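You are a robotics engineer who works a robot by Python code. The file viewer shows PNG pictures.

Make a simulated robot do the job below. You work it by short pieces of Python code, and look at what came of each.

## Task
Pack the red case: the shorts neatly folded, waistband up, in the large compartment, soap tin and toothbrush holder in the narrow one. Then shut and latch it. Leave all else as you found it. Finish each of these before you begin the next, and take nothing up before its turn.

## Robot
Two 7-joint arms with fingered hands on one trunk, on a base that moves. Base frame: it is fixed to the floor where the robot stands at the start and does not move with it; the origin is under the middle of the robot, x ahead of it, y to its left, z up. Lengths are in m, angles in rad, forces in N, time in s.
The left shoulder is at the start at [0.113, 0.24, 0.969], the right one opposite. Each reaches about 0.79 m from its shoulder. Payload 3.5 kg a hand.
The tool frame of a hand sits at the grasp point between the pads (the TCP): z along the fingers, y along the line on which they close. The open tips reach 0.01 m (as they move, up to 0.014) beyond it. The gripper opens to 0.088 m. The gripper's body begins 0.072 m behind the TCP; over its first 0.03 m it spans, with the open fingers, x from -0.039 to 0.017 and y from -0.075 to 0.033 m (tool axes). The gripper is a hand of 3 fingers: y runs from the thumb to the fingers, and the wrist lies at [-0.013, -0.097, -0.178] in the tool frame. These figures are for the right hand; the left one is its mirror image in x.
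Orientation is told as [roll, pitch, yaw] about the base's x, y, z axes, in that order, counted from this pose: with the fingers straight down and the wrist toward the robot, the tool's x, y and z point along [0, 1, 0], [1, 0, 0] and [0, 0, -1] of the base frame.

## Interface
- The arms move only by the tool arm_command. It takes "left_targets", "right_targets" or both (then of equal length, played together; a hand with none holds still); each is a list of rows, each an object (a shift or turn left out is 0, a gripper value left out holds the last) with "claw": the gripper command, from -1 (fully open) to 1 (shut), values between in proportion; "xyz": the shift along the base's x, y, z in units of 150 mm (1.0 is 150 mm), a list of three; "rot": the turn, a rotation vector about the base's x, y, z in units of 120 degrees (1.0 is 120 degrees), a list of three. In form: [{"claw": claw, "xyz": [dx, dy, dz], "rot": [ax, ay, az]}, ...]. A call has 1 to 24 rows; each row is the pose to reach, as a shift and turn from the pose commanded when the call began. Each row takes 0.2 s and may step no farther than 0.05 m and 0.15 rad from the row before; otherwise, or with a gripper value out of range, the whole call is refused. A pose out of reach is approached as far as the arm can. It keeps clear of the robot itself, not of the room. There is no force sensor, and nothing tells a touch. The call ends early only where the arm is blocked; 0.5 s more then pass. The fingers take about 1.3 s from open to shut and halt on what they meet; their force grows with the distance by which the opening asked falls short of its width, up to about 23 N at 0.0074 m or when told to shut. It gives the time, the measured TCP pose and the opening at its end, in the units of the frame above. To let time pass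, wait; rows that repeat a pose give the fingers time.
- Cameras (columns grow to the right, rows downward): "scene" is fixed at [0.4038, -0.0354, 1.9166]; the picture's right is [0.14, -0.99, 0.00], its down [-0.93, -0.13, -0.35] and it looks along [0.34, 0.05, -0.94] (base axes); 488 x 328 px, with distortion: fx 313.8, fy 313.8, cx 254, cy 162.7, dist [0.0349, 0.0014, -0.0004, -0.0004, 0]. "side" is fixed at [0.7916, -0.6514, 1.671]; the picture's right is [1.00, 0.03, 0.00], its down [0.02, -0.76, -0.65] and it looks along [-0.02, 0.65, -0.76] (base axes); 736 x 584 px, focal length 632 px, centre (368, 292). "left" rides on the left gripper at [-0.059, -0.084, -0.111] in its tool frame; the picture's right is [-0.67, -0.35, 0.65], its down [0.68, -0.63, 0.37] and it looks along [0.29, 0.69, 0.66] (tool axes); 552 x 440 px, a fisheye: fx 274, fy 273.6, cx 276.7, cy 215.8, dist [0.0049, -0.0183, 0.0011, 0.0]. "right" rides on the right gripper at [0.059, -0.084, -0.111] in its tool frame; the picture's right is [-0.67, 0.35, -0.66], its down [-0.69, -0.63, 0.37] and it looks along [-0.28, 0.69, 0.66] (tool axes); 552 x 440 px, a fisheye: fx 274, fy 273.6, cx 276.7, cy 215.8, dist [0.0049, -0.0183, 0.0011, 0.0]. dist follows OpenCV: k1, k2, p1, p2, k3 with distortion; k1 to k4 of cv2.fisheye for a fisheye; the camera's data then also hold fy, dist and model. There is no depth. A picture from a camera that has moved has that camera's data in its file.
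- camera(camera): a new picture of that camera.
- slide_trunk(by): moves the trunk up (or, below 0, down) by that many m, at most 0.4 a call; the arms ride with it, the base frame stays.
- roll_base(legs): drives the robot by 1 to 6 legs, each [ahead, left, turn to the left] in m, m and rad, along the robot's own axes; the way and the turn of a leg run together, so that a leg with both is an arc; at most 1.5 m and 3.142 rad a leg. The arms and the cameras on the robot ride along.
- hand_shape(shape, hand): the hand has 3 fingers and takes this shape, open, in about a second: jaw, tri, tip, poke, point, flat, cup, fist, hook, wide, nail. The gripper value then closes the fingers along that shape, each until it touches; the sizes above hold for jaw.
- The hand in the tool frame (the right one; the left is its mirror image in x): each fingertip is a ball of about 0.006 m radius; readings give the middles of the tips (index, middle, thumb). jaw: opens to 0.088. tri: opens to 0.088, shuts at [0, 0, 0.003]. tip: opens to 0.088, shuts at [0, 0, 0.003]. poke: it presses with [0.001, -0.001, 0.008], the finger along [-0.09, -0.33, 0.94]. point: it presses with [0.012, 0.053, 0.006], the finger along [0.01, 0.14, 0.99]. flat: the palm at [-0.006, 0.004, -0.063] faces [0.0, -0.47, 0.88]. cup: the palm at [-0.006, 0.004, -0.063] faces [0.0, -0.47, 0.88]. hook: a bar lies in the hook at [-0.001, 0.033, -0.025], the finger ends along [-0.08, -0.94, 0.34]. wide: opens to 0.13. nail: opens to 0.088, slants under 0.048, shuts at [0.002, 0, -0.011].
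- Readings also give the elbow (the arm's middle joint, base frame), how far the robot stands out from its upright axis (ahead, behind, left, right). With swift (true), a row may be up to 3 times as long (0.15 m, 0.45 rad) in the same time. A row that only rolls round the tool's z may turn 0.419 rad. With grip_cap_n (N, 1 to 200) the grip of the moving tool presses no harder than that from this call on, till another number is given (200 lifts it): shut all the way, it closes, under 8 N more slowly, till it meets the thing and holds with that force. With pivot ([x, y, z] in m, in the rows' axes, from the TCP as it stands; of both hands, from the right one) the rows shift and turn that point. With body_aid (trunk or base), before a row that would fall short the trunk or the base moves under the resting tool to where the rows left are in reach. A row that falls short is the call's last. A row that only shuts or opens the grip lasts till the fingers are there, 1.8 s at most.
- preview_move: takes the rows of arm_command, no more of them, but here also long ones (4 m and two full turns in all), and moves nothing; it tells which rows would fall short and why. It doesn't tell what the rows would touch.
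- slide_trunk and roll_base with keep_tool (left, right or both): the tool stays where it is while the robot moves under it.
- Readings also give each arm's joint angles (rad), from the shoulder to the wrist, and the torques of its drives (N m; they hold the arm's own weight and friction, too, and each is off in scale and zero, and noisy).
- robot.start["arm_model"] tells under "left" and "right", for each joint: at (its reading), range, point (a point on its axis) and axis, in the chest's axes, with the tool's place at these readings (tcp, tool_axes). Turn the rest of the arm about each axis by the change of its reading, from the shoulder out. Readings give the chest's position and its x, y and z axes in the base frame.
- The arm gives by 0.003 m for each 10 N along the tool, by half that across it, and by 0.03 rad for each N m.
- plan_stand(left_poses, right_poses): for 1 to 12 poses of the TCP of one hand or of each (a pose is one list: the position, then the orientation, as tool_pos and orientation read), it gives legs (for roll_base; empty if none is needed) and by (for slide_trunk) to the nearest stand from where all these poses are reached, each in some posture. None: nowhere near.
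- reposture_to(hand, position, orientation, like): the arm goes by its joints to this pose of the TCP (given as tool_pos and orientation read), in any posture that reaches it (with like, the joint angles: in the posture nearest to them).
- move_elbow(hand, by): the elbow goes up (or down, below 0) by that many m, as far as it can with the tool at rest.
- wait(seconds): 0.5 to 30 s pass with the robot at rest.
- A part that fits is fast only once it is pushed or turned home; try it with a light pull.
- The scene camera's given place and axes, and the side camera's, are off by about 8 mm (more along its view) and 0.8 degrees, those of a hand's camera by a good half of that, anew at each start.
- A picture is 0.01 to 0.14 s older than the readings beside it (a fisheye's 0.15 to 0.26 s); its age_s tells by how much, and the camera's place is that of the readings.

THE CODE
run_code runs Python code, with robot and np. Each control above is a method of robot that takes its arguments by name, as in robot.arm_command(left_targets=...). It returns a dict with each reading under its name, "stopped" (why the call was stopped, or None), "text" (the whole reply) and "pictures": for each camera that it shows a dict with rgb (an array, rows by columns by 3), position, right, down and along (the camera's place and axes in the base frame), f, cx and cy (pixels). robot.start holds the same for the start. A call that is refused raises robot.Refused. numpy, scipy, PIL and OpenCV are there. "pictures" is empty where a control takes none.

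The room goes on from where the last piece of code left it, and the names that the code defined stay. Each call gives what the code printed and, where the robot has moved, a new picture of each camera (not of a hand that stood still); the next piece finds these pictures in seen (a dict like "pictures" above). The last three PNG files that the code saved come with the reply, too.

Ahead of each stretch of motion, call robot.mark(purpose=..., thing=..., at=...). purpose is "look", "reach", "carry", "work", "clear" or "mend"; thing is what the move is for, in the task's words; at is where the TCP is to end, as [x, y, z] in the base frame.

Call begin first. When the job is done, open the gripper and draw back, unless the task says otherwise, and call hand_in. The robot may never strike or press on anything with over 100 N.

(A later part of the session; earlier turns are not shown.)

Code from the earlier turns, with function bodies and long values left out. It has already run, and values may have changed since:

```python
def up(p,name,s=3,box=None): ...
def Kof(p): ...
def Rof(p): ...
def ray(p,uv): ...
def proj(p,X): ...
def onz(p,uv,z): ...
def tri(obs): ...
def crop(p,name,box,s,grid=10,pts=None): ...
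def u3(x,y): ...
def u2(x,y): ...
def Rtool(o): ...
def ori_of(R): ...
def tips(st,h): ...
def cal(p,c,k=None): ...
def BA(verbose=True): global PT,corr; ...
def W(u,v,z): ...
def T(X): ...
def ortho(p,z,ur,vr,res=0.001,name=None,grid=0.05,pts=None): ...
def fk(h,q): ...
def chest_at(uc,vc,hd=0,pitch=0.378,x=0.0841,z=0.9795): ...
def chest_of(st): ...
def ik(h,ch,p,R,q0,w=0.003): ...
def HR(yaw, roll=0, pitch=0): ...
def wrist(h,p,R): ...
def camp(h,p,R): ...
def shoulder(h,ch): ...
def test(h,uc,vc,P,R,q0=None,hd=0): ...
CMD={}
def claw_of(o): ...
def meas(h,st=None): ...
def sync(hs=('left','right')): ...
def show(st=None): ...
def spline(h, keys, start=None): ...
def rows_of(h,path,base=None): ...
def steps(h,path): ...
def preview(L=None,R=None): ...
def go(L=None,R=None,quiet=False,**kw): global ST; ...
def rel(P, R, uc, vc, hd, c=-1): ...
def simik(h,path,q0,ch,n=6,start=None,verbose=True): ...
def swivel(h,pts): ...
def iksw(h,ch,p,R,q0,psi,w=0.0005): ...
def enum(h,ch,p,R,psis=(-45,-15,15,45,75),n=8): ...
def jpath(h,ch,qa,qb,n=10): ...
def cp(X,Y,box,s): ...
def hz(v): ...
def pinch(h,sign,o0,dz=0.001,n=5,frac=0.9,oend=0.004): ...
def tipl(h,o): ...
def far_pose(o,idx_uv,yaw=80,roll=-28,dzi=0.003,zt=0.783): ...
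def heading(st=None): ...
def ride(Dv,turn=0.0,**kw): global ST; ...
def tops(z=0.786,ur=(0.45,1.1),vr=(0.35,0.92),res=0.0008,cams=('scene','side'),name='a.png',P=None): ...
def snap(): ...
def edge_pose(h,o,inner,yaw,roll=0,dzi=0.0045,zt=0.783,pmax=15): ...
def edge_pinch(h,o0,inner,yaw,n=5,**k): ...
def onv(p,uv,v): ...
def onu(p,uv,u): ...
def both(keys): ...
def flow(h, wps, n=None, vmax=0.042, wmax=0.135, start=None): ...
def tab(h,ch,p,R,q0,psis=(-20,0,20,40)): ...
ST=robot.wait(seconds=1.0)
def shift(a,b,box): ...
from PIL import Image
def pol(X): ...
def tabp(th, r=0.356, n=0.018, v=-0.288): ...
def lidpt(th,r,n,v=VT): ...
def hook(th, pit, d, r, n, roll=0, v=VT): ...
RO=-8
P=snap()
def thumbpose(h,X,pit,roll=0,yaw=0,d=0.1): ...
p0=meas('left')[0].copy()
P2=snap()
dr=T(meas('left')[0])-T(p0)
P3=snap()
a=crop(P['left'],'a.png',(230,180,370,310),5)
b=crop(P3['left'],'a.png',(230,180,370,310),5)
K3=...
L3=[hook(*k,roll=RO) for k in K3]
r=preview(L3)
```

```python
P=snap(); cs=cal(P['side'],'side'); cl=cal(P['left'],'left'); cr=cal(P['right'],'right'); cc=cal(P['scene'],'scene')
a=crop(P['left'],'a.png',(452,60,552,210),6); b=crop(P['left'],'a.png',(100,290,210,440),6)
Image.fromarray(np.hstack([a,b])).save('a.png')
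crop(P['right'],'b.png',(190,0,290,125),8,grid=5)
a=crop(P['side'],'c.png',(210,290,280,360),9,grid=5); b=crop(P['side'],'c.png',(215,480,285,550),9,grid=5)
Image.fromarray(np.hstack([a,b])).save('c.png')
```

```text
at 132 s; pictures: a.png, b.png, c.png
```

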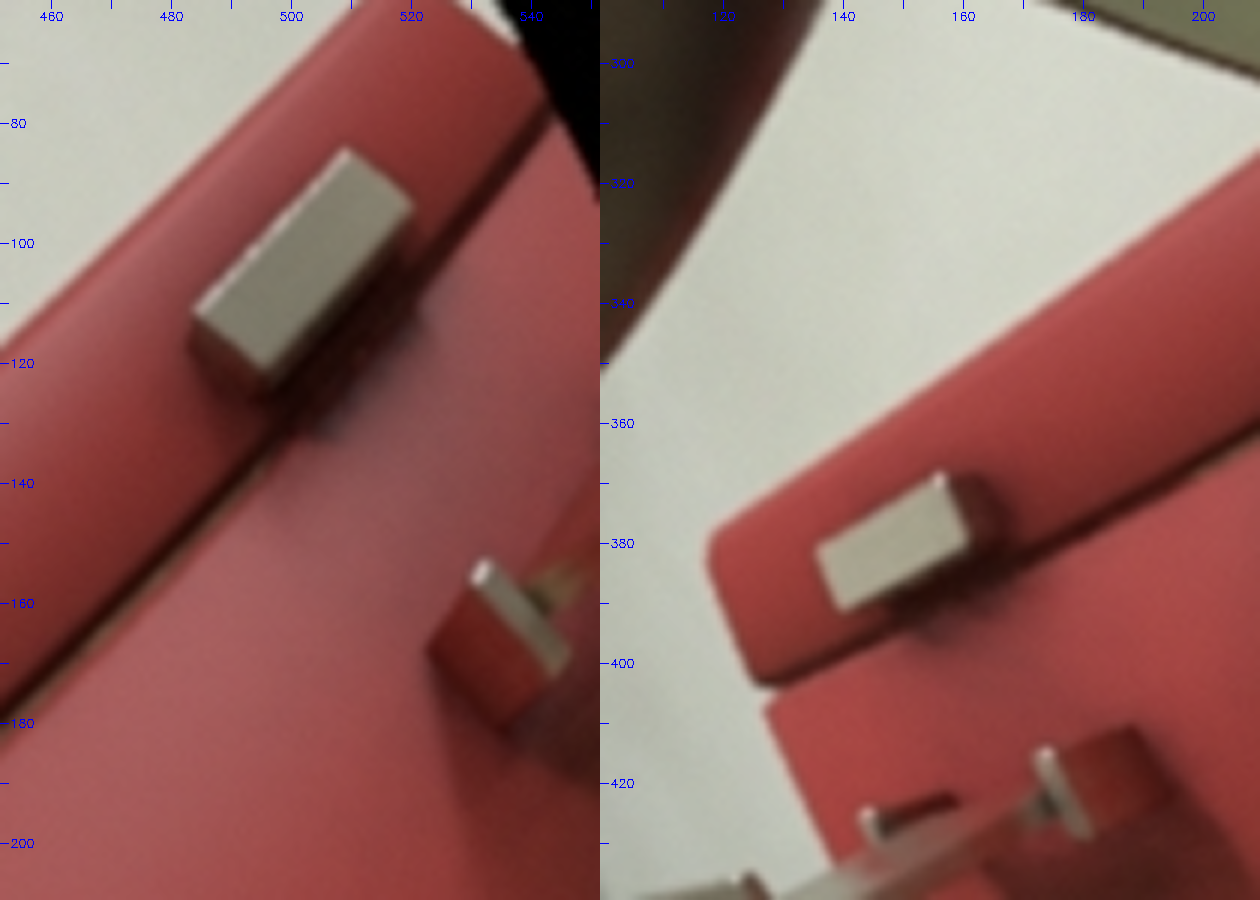

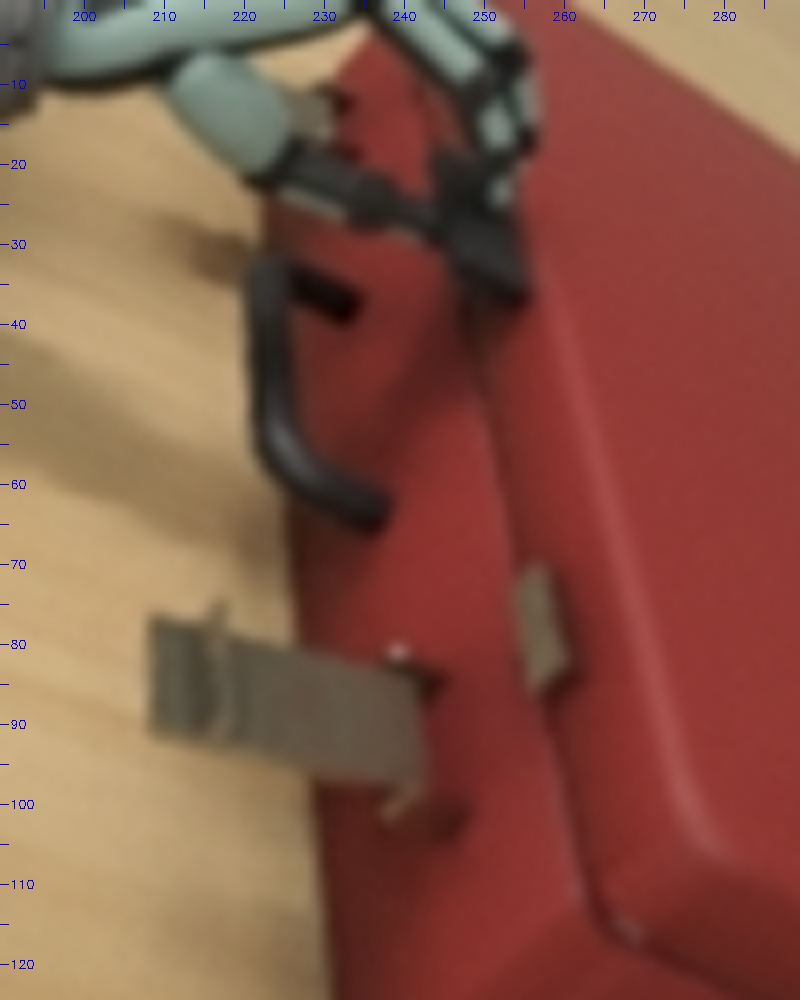

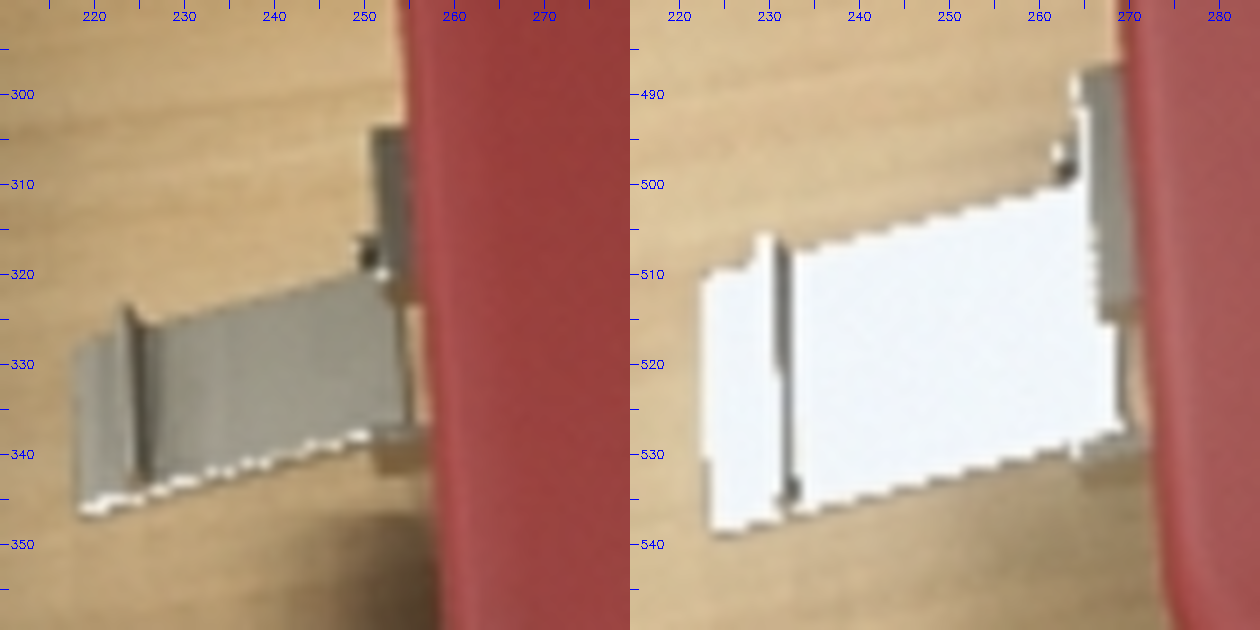

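```python
def t3(o):
    X,e=tri(o); print(np.round(T(X),4),e); return T(X)
print('right latch free end'); t3([(cr,(208.3,76.5)),(cs,(222.5,510))]); t3([(cr,(208.5,91.5)),(cs,(223.3,539))])
print('root end'); t3([(cr,(242.5,98)),(cs,(269.5,527.5))])
print('rib'); t3([(cr,(217,74.5)),(cs,(230,505.5))])
print('bracket top front (left one of right latch)'); t3([(cr,(239.3,81)),(cs,(262,496)),(cl,(531.5,155))])
print('bracket bottom front'); print(onu(cl,(545,171),0.553))
print('right keeper top front corners'); t3([(cl,(484,111)),(cs,(264,488))]); t3([(cl,(509,84.5)),(cs,(266,511))])
print('keeper bottom front',onu(cl,(495.5,122),0.56),onu(cl,(520.5,94),0.56))
print('left keeper top front'); t3([(cl,(156,369)),(cs,(252.5,319.5))]); t3([(cl,(135.5,381)),(cs,(251,304))])
print('left brackets'); t3([(cl,(174,415.5)),(cs,(250,338))]); t3([(cl,(144,425)),(cs,(249.5,316))])
print('left free end by v', onv(cs,(217.7,328),-0.109), onv(cs,(218.5,346.5),-0.145))
crop(P['scene'],'a.png',(235,200,375,255),9,grid=5)
```

```text
right latch free end
[ 0.4952 -0.4284  0.8248] [array([-0., -0.]), array([0., 0.])]
[ 0.4951 -0.4682  0.8244] [array([-0., -0.]), array([0., 0.])]
root end
[ 0.5566 -0.467   0.8359] [array([0.5, 1. ]), array([-1.2, -1. ])]
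rib
[ 0.5068 -0.428   0.835 ] [array([0.1, 0.3]), array([-0.3, -0.2])]
bracket top front (left one of right latch)
[ 0.5515 -0.4245  0.8398] [array([ 0.3, -0. ]), array([-0.1, -0.4]), array([ 1.3, -0. ])]
bracket bottom front
[ 0.553  -0.4245  0.8288]
right keeper top front corners
[ 0.5598 -0.4312  0.8794] [array([ 1.6, -1.2]), array([ 0.4, -1. ])]
[ 0.5594 -0.464   0.8796] [array([-0.1,  0.1]), array([-0.1,  0.1])]
keeper bottom front [ 0.56   -0.429   0.8699] [ 0.56   -0.4648  0.8698]
left keeper top front
[ 0.5608 -0.1454  0.8795] [array([0.6, 0.1]), array([-0.3, -0.2])]
[ 0.56   -0.1119  0.8793] [array([0.9, 0.2]), array([-0.4, -0.2])]
left brackets
[ 0.5512 -0.1523  0.8405] [array([-0.6, -0.1]), array([0.2, 0.2])]
[ 0.5527 -0.1053  0.8408] [array([0.1, 0. ]), array([-0.1, -0. ])]
left free end by v [ 0.4965 -0.109   0.8258] [ 0.4961 -0.145   0.8214]
at 132 s; pictures: a.png
```

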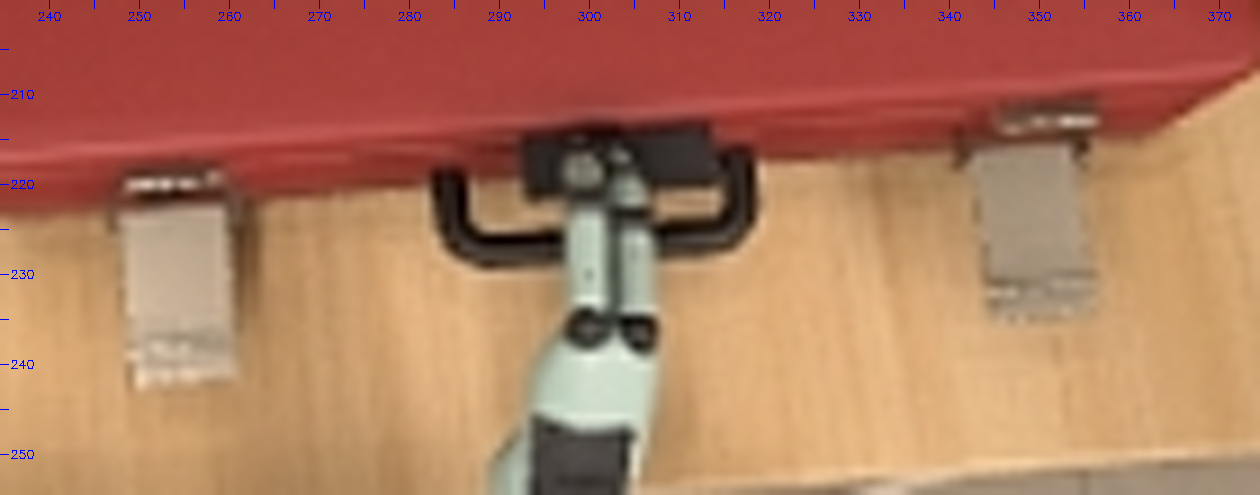

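```python
PV=np.array([0.557,0.8345])
def flap(phi,rho,s,v):
    a=np.radians(phi); x=PV+rho*np.array([-np.cos(a),np.sin(a)])+s*np.array([-np.sin(a),-np.cos(a)]); return W(x[0],v,x[1])
def thumbpose(X,pit,roll=-8,d=0.07):
    R=HR(0,roll,pit); return [X-R@np.array([0,-d/2,0.0025]),R,claw_of(d-0.012)]
VL=-0.128; VR=-0.448
s0=CMD['left']
rel=[[s0[0]+W(0,0,-0.001),s0[1],claw_of(0.022)]]
pe=thumbpose(W(0.504,VL,0.8065),72)
Lr=flow('left',[(s0[0]+W(-0.035,0.006,0.0),None,claw_of(0.04)),(thumbpose(W(0.476,-0.19,0.828),72)[0],pe[1],pe[2]),(thumbpose(W(0.478,-0.138,0.809),72)[0],None,None),(pe[0],pe[1],pe[2])],start=rel[-1],vmax=0.034)
L=rel+Lr
print(len(L),steps('left',L))
for p,R,c in L: print(np.round(T(p),3),'thumb',np.round(T(p+R@np.array([0,-(0.044*(1-c)+0.012)/2,0.0025])),3),round(c,2))
q=simik('left',L,ST['left_joint angles'],chest_of(ST))
r=preview(L)
```

```text
9 (np.float64(0.0313), 0.015)
[ 0.551 -0.282  0.885] thumb [ 0.549 -0.282  0.868] 0.5
[ 0.534 -0.279  0.886] thumb [ 0.531 -0.279  0.865] 0.32
[ 0.505 -0.269  0.885] thumb [ 0.5   -0.269  0.858] 0.02
[ 0.492 -0.241  0.878] thumb [ 0.486 -0.242  0.848] -0.11
[ 0.487 -0.212  0.869] thumb [ 0.479 -0.212  0.837] -0.23
[ 0.484 -0.182  0.859] thumb [ 0.476 -0.182  0.825] -0.32
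[ 0.485 -0.153  0.848] thumb [ 0.476 -0.153  0.814] -0.32
[ 0.499 -0.13   0.841] thumb [ 0.49  -0.13   0.807] -0.32
[ 0.512 -0.128  0.841] thumb [ 0.504 -0.128  0.806] -0.32
left 0 err 0.0000 0.000 [ 1.58  0.9  -1.49  1.96 -0.17 -1.77  2.51] elbow [0.29 0.08 0.92]
left 1 err 0.0000 0.000 [ 1.56  0.91 -1.48  2.03 -0.15 -1.82  2.5 ] elbow [0.28 0.09 0.92]
left 2 err 0.0000 0.000 [ 1.52  0.96 -1.47  2.16 -0.14 -1.89  2.48] elbow [0.27 0.1  0.92]
left 3 err 0.0000 0.000 [ 1.48  1.05 -1.49  2.23 -0.17 -1.88  2.51] elbow [0.25 0.12 0.92]
left 4 err 0.0000 0.000 [ 1.45  1.15 -1.52  2.27 -0.22 -1.85  2.56] elbow [0.23 0.14 0.93]
left 5 err 0.0000 0.000 [ 1.43  1.24 -1.56  2.28 -0.28 -1.8   2.62] elbow [0.21 0.16 0.94]
left 6 err 0.0000 0.000 [ 1.4   1.32 -1.59  2.26 -0.36 -1.76  2.69] elbow [0.19 0.17 0.95]
left 7 err 0.0000 0.000 [ 1.4   1.36 -1.61  2.19 -0.42 -1.69  2.76] elbow [0.18 0.17 0.95]
left 8 err 0.0000 0.000 [ 1.42  1.35 -1.61  2.14 -0.42 -1.65  2.77] elbow [0.18 0.17 0.96]
every row is in reach
left fingertips at the last pose, as now bent (base frame): [[0.531, -0.022, 0.85], [0.531, -0.009, 0.851], [0.525, -0.02, 0.835]]
at 132 s; pictures: scene, side
```

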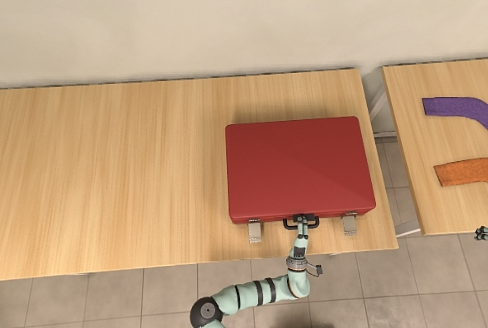

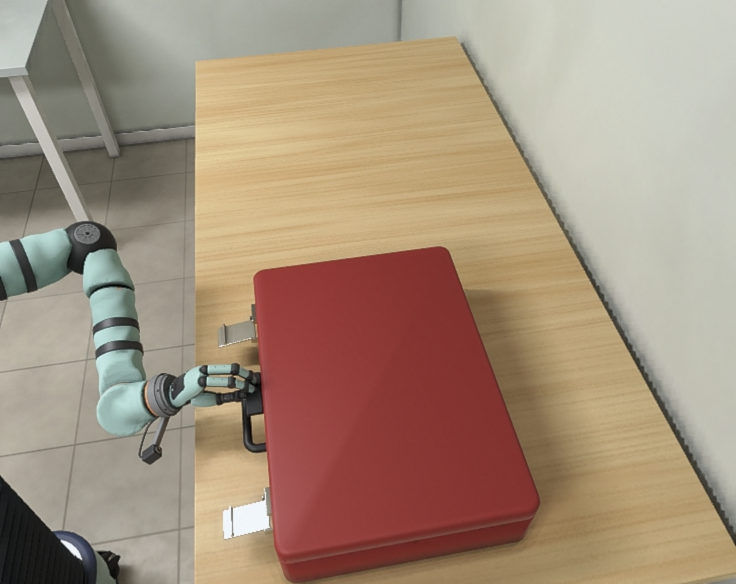

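```python
robot.mark(purpose='clear',thing='lid of the red case',at=[float(x) for x in rel[0][0]])
go(rel,quiet=True,grip_cap_n=200)
robot.mark(purpose='reach',thing='left latch',at=[float(x) for x in pe[0]])
go(Lr)
```

```text
t 134.3 stopped: None
left T [ 0.508  -0.1258  0.8413] cmd-meas mm [ 4.5 -1.8 -0.7] rot [-0.001  0.    -0.002] open 0.0581 elbow [0.2  0.14 0.96]
   q [1.4, 1.358, -1.595, 2.169, -0.424, -1.656, 2.751] tau [7.11, 4.07, 6.87, 0.96, -0.4, -0.32, 0.0]
   tips [[0.5211, -0.1309, 0.8735], [0.5222, -0.1178, 0.8726], [0.4998, -0.1263, 0.8073]]
right T [ 0.4308 -0.7852  0.9751] cmd-meas mm [ 0.3 -0.3 -0.3] rot [0. 0. 0.] open 0.059 elbow [ 0.1  -0.86  1.06]
   q [1.41, 1.838, -0.723, 1.443, 2.763, -1.681, -0.241] tau [5.75, 8.32, 5.47, -0.75, 0.18, 0.32, 0.01]
   tips [[0.4497, -0.7551, 0.9727], [0.4609, -0.7637, 0.9725], [0.407, -0.8135, 0.9726]]
base [-0.1095 -0.3505] hd rel 0.3 chest [-0.0251 -0.3474  0.9825] [-0.077, 0.377]
at 134 s; pictures: scene, left, side
```

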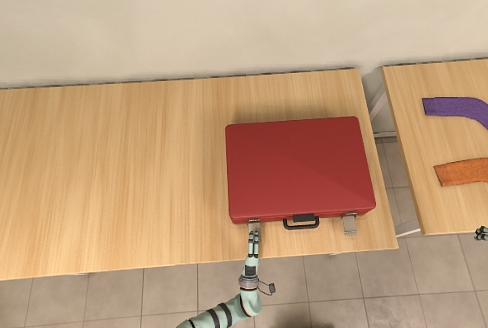

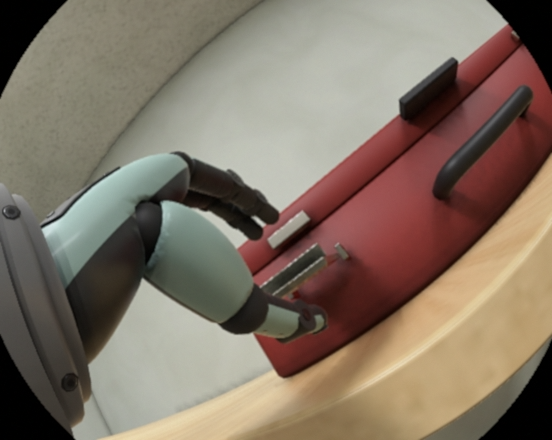

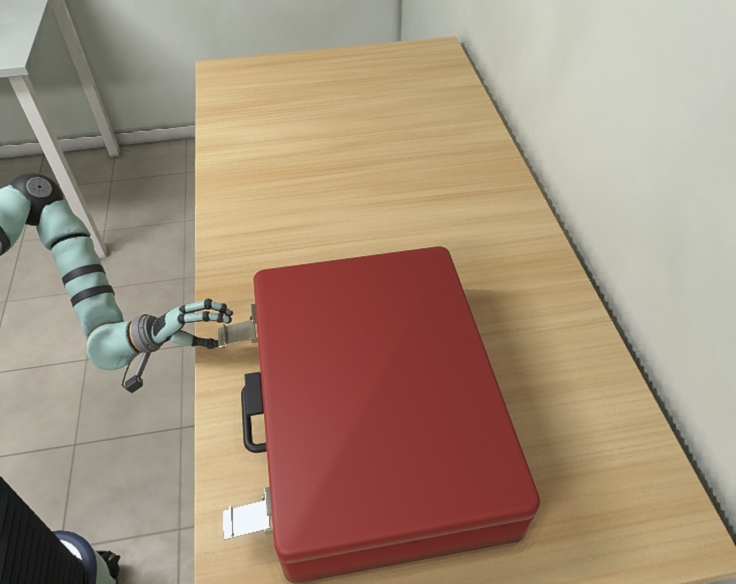

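```python
P=snap(); cs=cal(P['side'],'side'); cl=cal(P['left'],'left')
pts=[flap(-9,r,s,v) for r,s in [(0.063,0),(0.05,-0.009),(0,0)] for v in (-0.108,-0.148)]+[W(0.56,v,z) for v in (-0.111,-0.1455) for z in (0.8795,0.8698)]
al=np.vstack([np.array(tips(ST,'left')),np.array(pts)])
crop(P['left'],'a.png',(230,180,380,360),6,pts=proj(cl,al))
crop(P['side'],'b.png',(160,285,280,365),8,pts=proj(cs,al))
print(ST['text'][:600])
```

```text
time_s: 134.3
left_tool_pos: [0.523, -0.0179, 0.8413]
left_orientation: [-0.138, -1.257, 0.209]
left_opening: 0.0581
left_shape: jaw
left_fingertips: [[-0.0047, 0.0347, 0.0032], [0.0085, 0.0342, 0.0027], [-0.0001, -0.0348, 0.0028]]
left_joint angles: [1.4, 1.358, -1.595, 2.169, -0.424, -1.656, 2.751]
left_joint torques: [7.11, 4.07, 6.87, 0.96, -0.4, -0.32, 0.0]
left_elbow: [0.1715, 0.1754, 0.9573]
right_tool_pos: [0.5841, -0.679, 0.9751]
right_orientation: [0.0, -0.006, 1.082]
right_opening: 0.059
right_shape: jaw
right_fingertips: [[0.0049, 0.0352, 0.0026], [-0.0092, 0.0358, 0.0028], [0.0001
at 134 s; pictures: a.png, b.png
```

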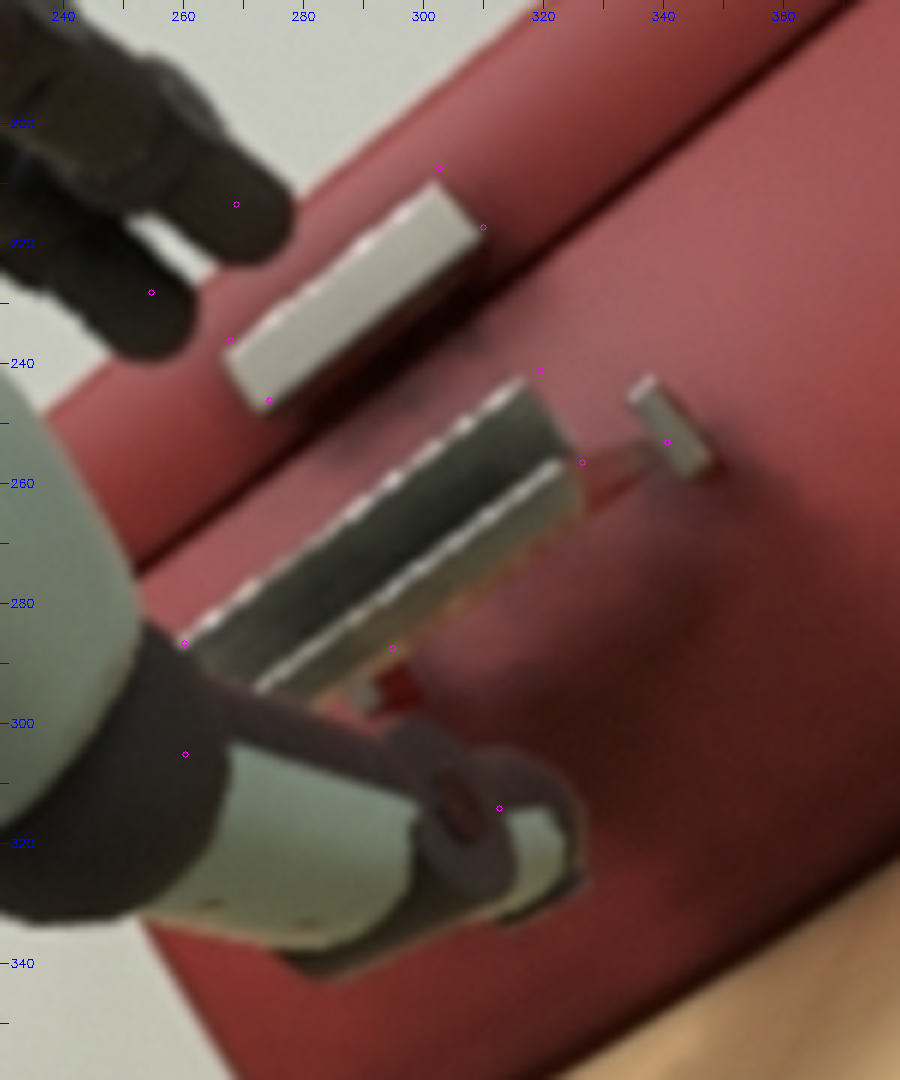

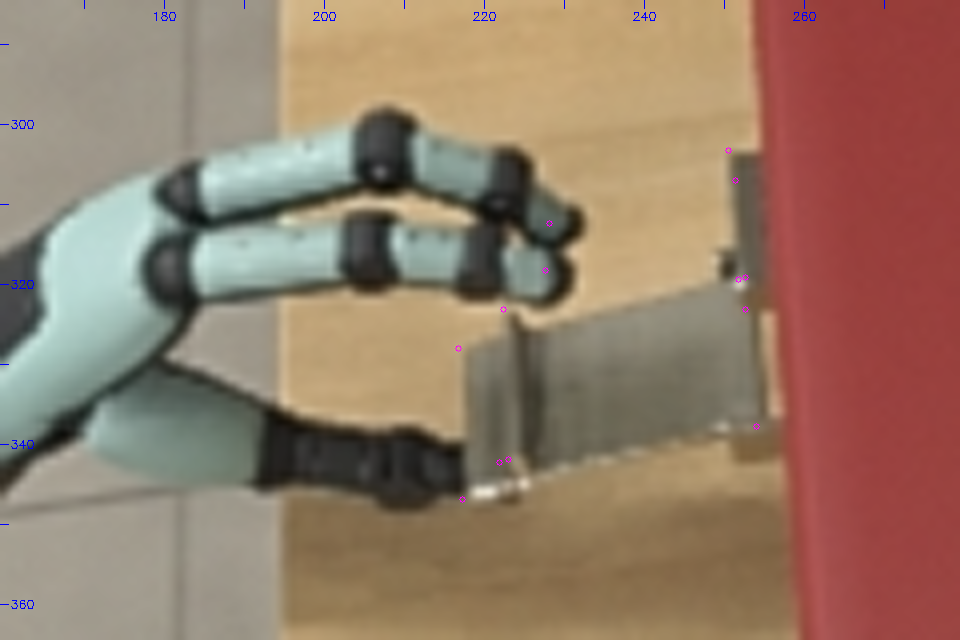

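```python
def sweep(v,pit=72,roll=-8):
    ks=[(-9,0.052,0.017),(4,0.052,0.013),(21,0.052,0.011),(40,0.052,0.010),(58,0.052,0.009),(72,0.052,0.0085),(82,0.052,0.008),(88,0.052,0.008),(90,0.052,0.008)]
    return [thumbpose(flap(*k,v),pit,roll) for k in ks]
L=sweep(VL)
print(steps('left',L), np.round(T(flap(90,0.052,0.008,VL)),4))
robot.mark(purpose='work',thing='left latch',at=[float(x) for x in L[-1][0]])
r=preview(L)
if 'fall short' not in r['text']:
    go(L)
    P=snap(); cl=cal(P['left'],'left')
    crop(P['left'],'a.png',(220,200,400,420),5)
    crop(P['side'],'b.png',(180,270,300,350),8)
```

```text
(np.float64(0.0185), 0.0) [ 0.549  -0.128   0.8865]
every row is in reach
left fingertips at the last pose, as now bent (base frame): [[0.584, -0.012, 0.954], [0.582, 0.002, 0.953], [0.562, -0.011, 0.887]]
t 136.4 stopped: None
left T [ 0.5556 -0.1269  0.923 ] cmd-meas mm [ 1.9 -0.7 -2.4] rot [-0.001  0.    -0.002] open 0.0579 elbow [0.21 0.13 1.  ]
   q [1.627, 1.417, -1.553, 2.128, -0.286, -1.431, 2.635] tau [8.0, 3.1, 7.26, -0.08, -0.38, -0.31, 0.01]
   tips [[0.5687, -0.132, 0.9552], [0.5698, -0.1188, 0.9543], [0.5466, -0.1267, 0.8878]]
right T [ 0.4309 -0.7854  0.975 ] cmd-meas mm [ 0.3 -0.2 -0.2] rot [0. 0. 0.] open 0.059 elbow [ 0.1  -0.86  1.06]
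   q [1.41, 1.838, -0.723, 1.443, 2.763, -1.682, -0.239] tau [6.0, 8.41, 5.68, -0.72, 0.18, 0.31, 0.04]
   tips [[0.4498, -0.7552, 0.9726], [0.461, -0.7638, 0.9724], [0.4071, -0.8136, 0.9725]]
base [-0.1095 -0.3505] hd rel 0.3 chest [-0.0248 -0.3475  0.9822] [-0.077, 0.377]
at 136 s; pictures: scene, left, side, a.png, b.png
```

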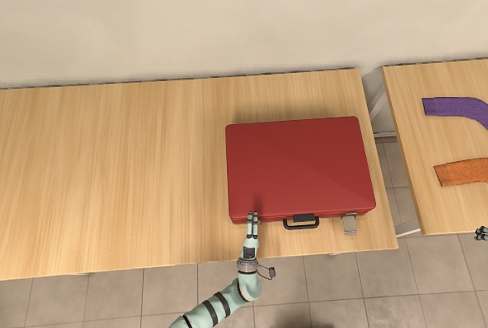

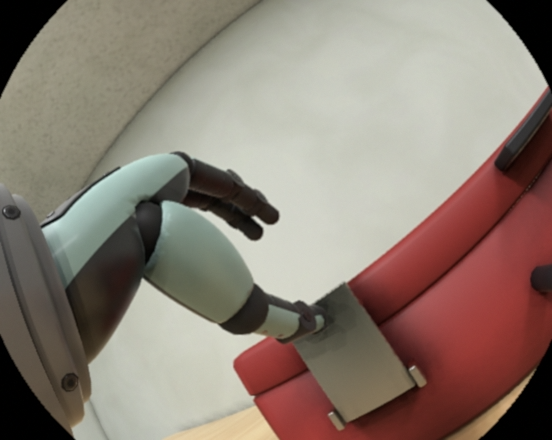

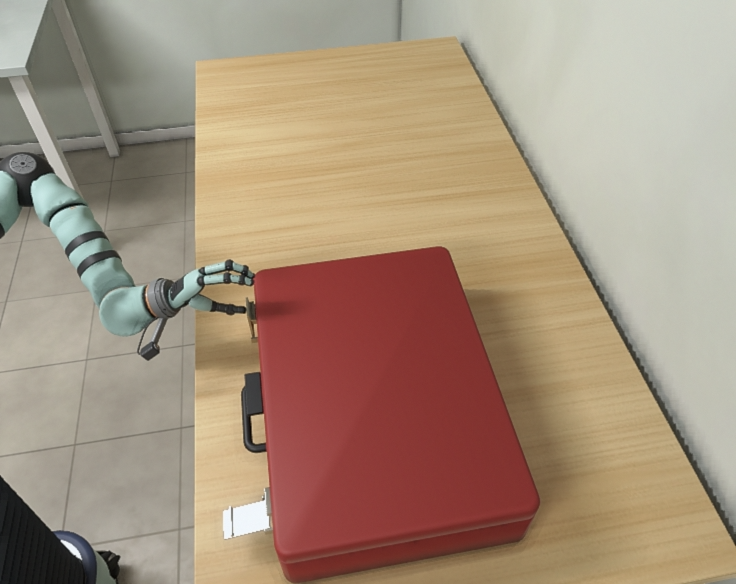

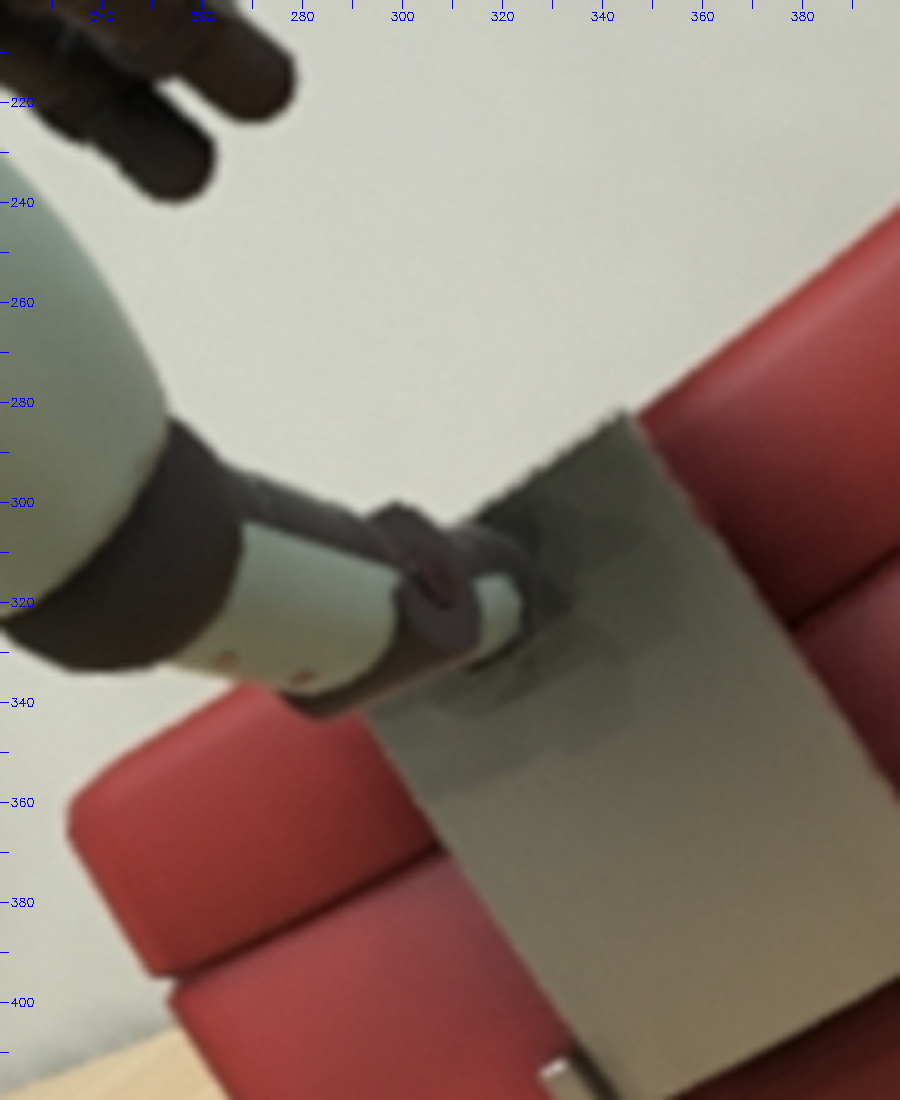

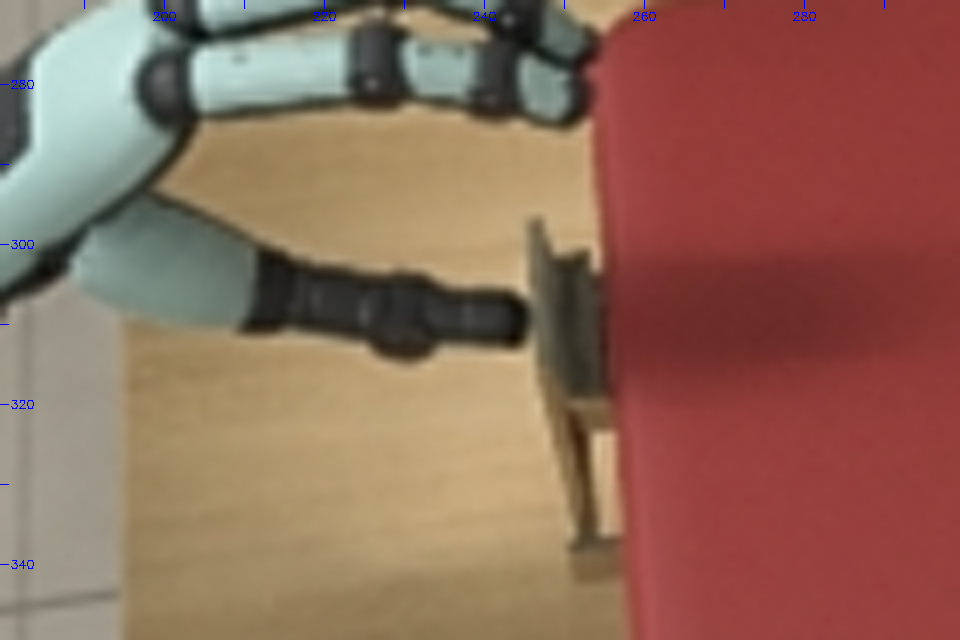

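```python
cs=cal(P['side'],'side'); cr=cal(P['right'],'right')
print('top right corner',onv(cl,(344.5,281),-0.148))
print('top left corner, side',onv(cs,(246,297),-0.108))
crop(P['left'],'a.png',(320,260,440,440),5,pts=proj(cl,np.array([flap(90,r,0.002,-0.148) for r in (0.063,0.04,0.02,0)])))
crop(P['side'],'b.png',(230,285,270,350),14,grid=5,pts=proj(cs,np.array([flap(90,r,s,v) for r,s in ((0.063,0.002),(0.0,0.002),(0.05,-0.009)) for v in (-0.108,-0.148)])))
crop(P['right'],'c.png',(200,0,280,40),12,grid=5,pts=proj(cr,np.array([flap(90,r,s,v) for r,s in ((0.063,0.002),(0.0,0.002),(0.05,-0.009)) for v in (-0.108,-0.148)])))
```

```text
top right corner [ 0.5523 -0.148   0.8954]
top left corner, side [ 0.5549 -0.108   0.893 ]
at 136 s; pictures: a.png, b.png, c.png
```

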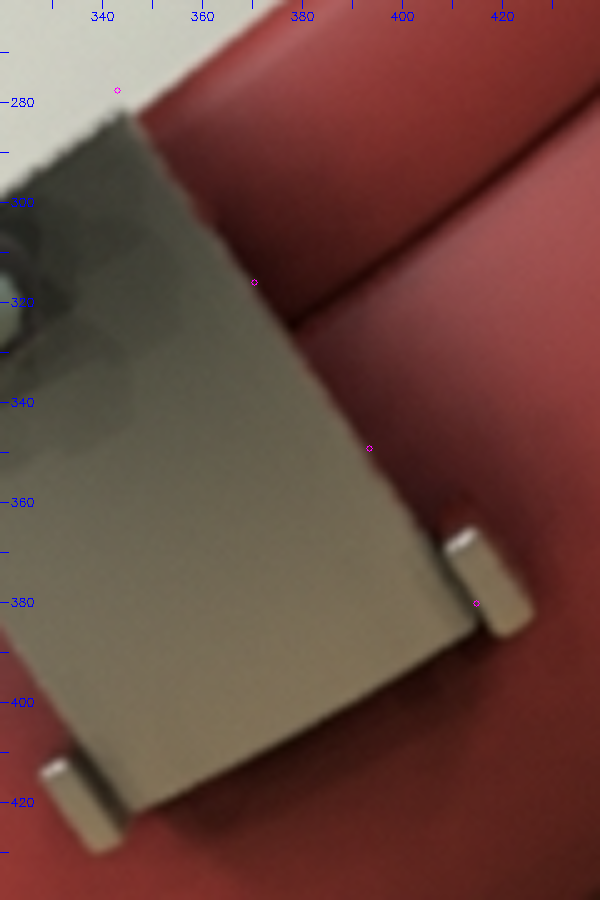

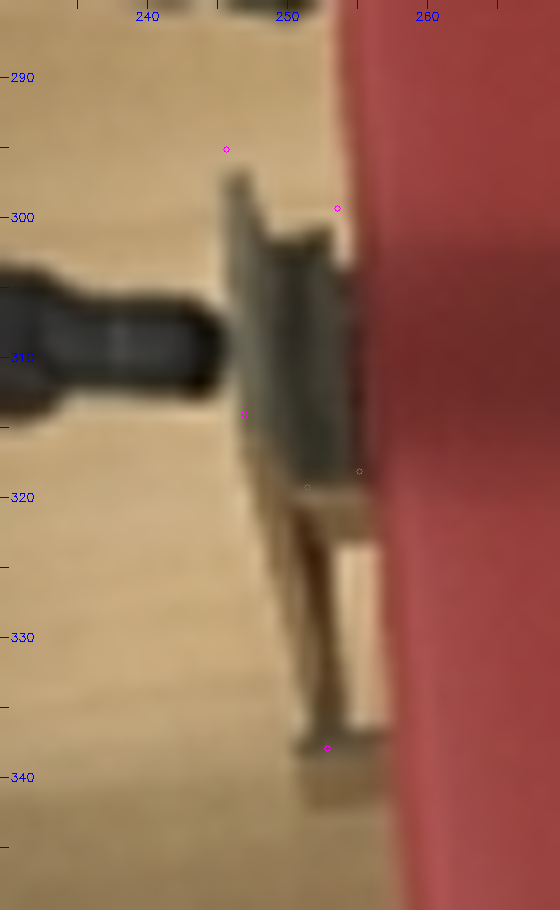

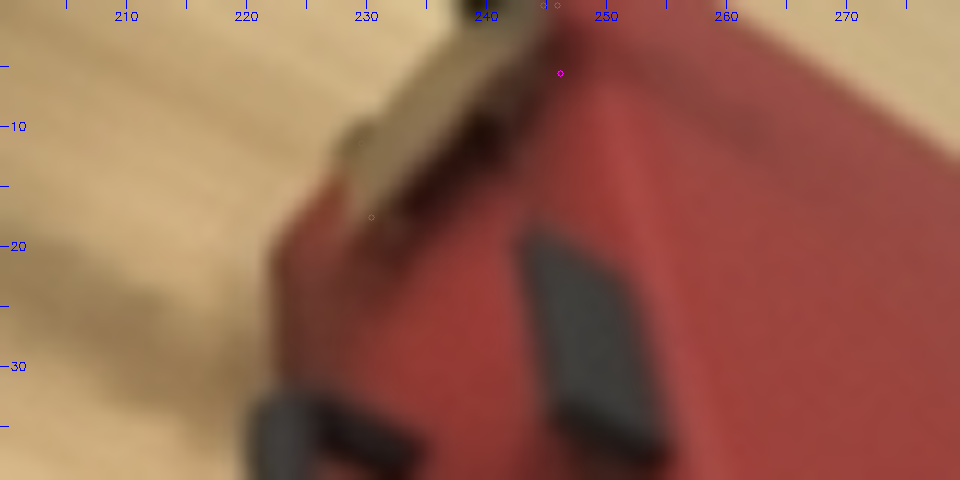

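```python
Pb=P
L=[thumbpose(flap(90,0.051,0.006,VL),72),thumbpose(flap(90,0.0505,0.004,VL),72)]
go(L)
P=snap()
a=crop(Pb['side'],'b.png',(225,285,270,350),12,grid=5); b=crop(P['side'],'b.png',(225,285,270,350),12,grid=5)
Image.fromarray(np.hstack([a,b])).save('b.png')
print(ST['left_fingertips'], shift(Pb['side'],P['side'],(250,240,470,300)) if True else '')
```

```text
t 137.1 stopped: None
left T [ 0.5573 -0.1279  0.9215] cmd-meas mm [ 4.2  0.2 -2.4] rot [-0.001 -0.002 -0.002] open 0.0579 elbow [0.21 0.13 1.  ]
   q [1.625, 1.41, -1.553, 2.115, -0.288, -1.424, 2.635] tau [8.14, 3.07, 7.31, -0.94, -0.09, -0.18, -0.06]
   tips [[0.5705, -0.133, 0.9537], [0.5716, -0.1198, 0.9528], [0.5471, -0.1281, 0.8856]]
right T [ 0.4305 -0.7857  0.975 ] cmd-meas mm [ 0.6  0.2 -0.2] rot [0. 0. 0.] open 0.059 elbow [ 0.1  -0.86  1.06]
   q [1.41, 1.836, -0.723, 1.442, 2.761, -1.682, -0.239] tau [6.23, 7.49, 5.33, -0.94, 0.09, 0.25, 0.03]
   tips [[0.4494, -0.7556, 0.9726], [0.4606, -0.7641, 0.9724], [0.4067, -0.814, 0.9725]]
base [-0.1095 -0.3505] hd rel 0.3 chest [-0.0264 -0.3475  0.9809] [-0.077, 0.377]
[[-0.0047, 0.0347, 0.0032], [0.0085, 0.0342, 0.0027], [0.0, -0.0373, 0.0015]] [0.62 0.07]
at 137 s; pictures: scene, side, b.png
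```

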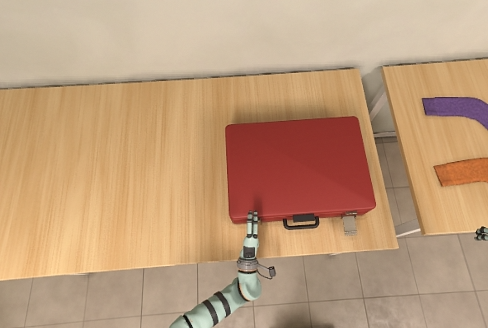

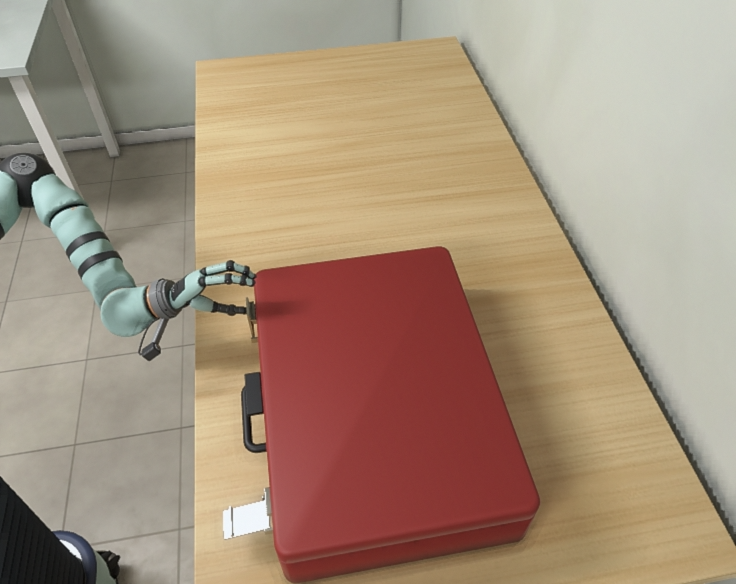

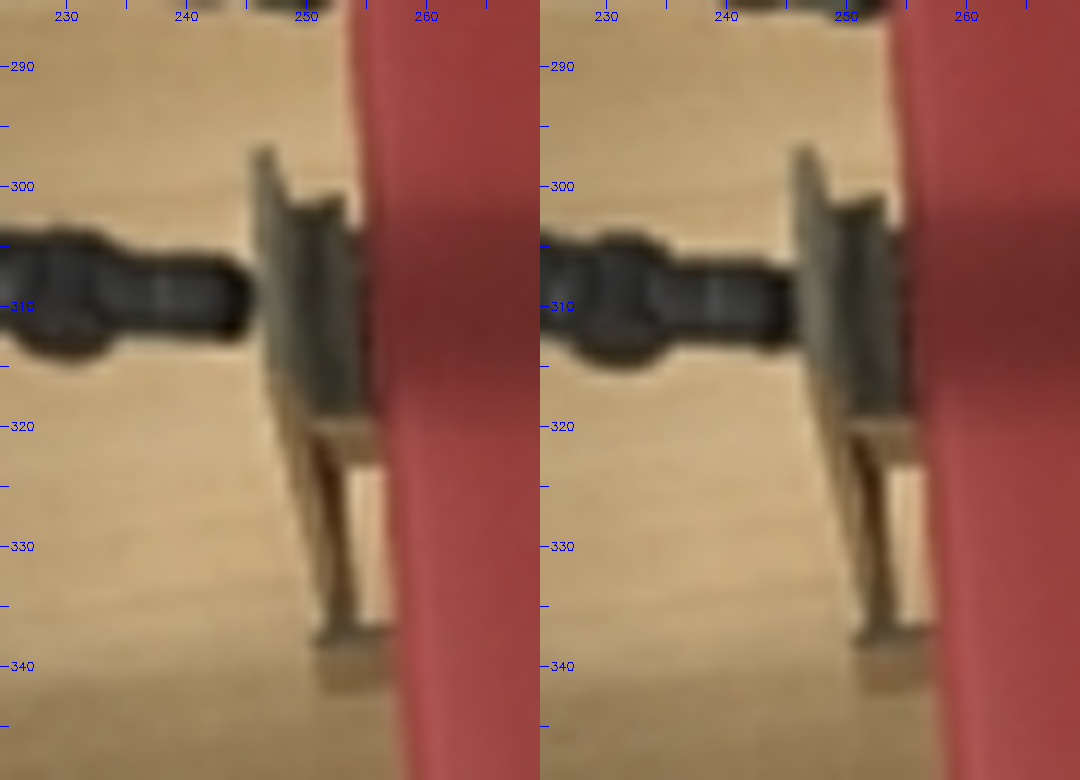

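```python
RR=-20
pe=thumbpose(W(0.505,VR,0.8065),72,RR)
Lr=flow('left',[(thumbpose(W(0.52,-0.15,0.88),72)[0],None,None),(thumbpose(W(0.482,-0.28,0.85),72,-14)[0],None,None),(thumbpose(W(0.474,-0.40,0.818),72,RR)[0],pe[1],None),(thumbpose(W(0.480,-0.440,0.808),72,RR)[0],None,None),(pe[0],pe[1],pe[2])],vmax=0.042)
Ls=sweep(VR,roll=RR)
print(len(Lr),steps('left',Lr))
for p,R,c in Lr: print(np.round(T(p),3),'thumb',np.round(T(p+R@np.array([0,-0.035,0.0025])),3),'cam',np.round(T(camp('left',p,R)),3))
q=simik('left',Lr+Ls,ST['left_joint angles'],chest_of(ST))
r=preview(Lr+Ls)
```

```text
10 (np.float64(0.0414), 0.032)
[ 0.541 -0.138  0.917] thumb [ 0.533 -0.138  0.883] cam [ 0.402 -0.179  0.873]
[ 0.52  -0.171  0.91 ] thumb [ 0.512 -0.172  0.875] cam [ 0.38  -0.209  0.867]
[ 0.508 -0.21   0.901] thumb [ 0.499 -0.21   0.867] cam [ 0.367 -0.244  0.858]
[ 0.497 -0.249  0.892] thumb [ 0.489 -0.249  0.858] cam [ 0.356 -0.279  0.849]
[ 0.489 -0.288  0.882] thumb [ 0.48  -0.289  0.848] cam [ 0.346 -0.315  0.84 ]
[ 0.484 -0.328  0.871] thumb [ 0.475 -0.329  0.837] cam [ 0.341 -0.352  0.83 ]
[ 0.482 -0.368  0.86 ] thumb [ 0.474 -0.369  0.826] cam [ 0.338 -0.388  0.819]
[ 0.483 -0.408  0.85 ] thumb [ 0.474 -0.409  0.816] cam [ 0.338 -0.425  0.808]
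[ 0.496 -0.442  0.841] thumb [ 0.487 -0.443  0.807] cam [ 0.351 -0.46   0.8  ]
[ 0.514 -0.447  0.841] thumb [ 0.505 -0.448  0.806] cam [ 0.369 -0.465  0.799]
left 0 err 0.0000 0.000 [ 1.6   1.4  -1.55  2.15 -0.29 -1.47  2.64] elbow [0.18 0.17 1.  ]
left 1 err 0.0000 0.000 [ 1.58  1.33 -1.54  2.22 -0.26 -1.57  2.62] elbow [0.2  0.16 0.98]
left 2 err 0.0000 0.000 [ 1.56  1.22 -1.53  2.23 -0.23 -1.66  2.58] elbow [0.22 0.15 0.96]
left 3 err 0.0000 0.000 [ 1.54  1.1  -1.52  2.22 -0.2  -1.73  2.55] elbow [0.24 0.13 0.94]
left 4 err 0.0000 0.000 [ 1.53  0.97 -1.51  2.19 -0.19 -1.79  2.52] elbow [0.27 0.1  0.92]
left 5 err 0.0000 0.000 [ 1.53  0.84 -1.51  2.12 -0.19 -1.82  2.51] elbow [0.29 0.07 0.91]
left 6 err 0.0000 0.000 [ 1.53  0.71 -1.52  2.03 -0.2  -1.83  2.51] elbow [0.3  0.04 0.89]
left 7 err 0.0000 0.000 [ 1.54  0.58 -1.52  1.91 -0.21 -1.82  2.51] elbow [0.32 0.01 0.88]
left 8 err 0.0000 0.000 [ 1.57  0.47 -1.52  1.76 -0.21 -1.79  2.52] elbow [ 0.33 -0.03  0.88]
left 9 err 0.0000 0.000 [ 1.59  0.45 -1.53  1.69 -0.21 -1.74  2.54] elbow [ 0.33 -0.03  0.88]
left 10 err 0.0000 0.000 [ 1.6   0.46 -1.53  1.68 -0.21 -1.73  2.54] elbow [ 0.33 -0.03  0.88]
left 11 err 0.0000 0.000 [ 1.62  0.47 -1.51  1.73 -0.18 -1.74  2.51] elbow [ 0.33 -0.03  0.89]
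left 12 err 0.0000 0.000 [ 1.64  0.49 -1.48  1.76 -0.14 -1.74  2.48] elbow [ 0.34 -0.03  0.9 ]
left 13 err 0.0000 0.000 [ 1.68  0.5  -1.47  1.76 -0.11 -1.72  2.46] elbow [ 0.34 -0.02  0.91]
left 14 err 0.0000 0.000 [ 1.71  0.51 -1.46  1.74 -0.1  -1.68  2.45] elbow [ 0.34 -0.02  0.92]
left 15 err 0.0000 0.000 [ 1.73  0.52 -1.46  1.71 -0.09 -1.64  2.45] elbow [ 0.34 -0.02  0.93]
left 16 err 0.0000 0.000 [ 1.75  0.52 -1.46  1.68 -0.09 -1.61  2.46] elbow [ 0.34 -0.02  0.94]
left 17 err 0.0000 0.000 [ 1.76  0.52 -1.46  1.66 -0.09 -1.59  2.46] elbow [ 0.34 -0.03  0.94]
left 18 err 0.0000 0.000 [ 1.76  0.52 -1.46  1.66 -0.09 -1.58  2.46] elbow [ 0.34 -0.03  0.94]
every row is in reach
left fingertips at the last pose, as now bent (base frame): [[0.65, -0.325, 0.954], [0.65, -0.311, 0.952], [0.627, -0.324, 0.887]]
at 137 s; pictures: scene, side
```

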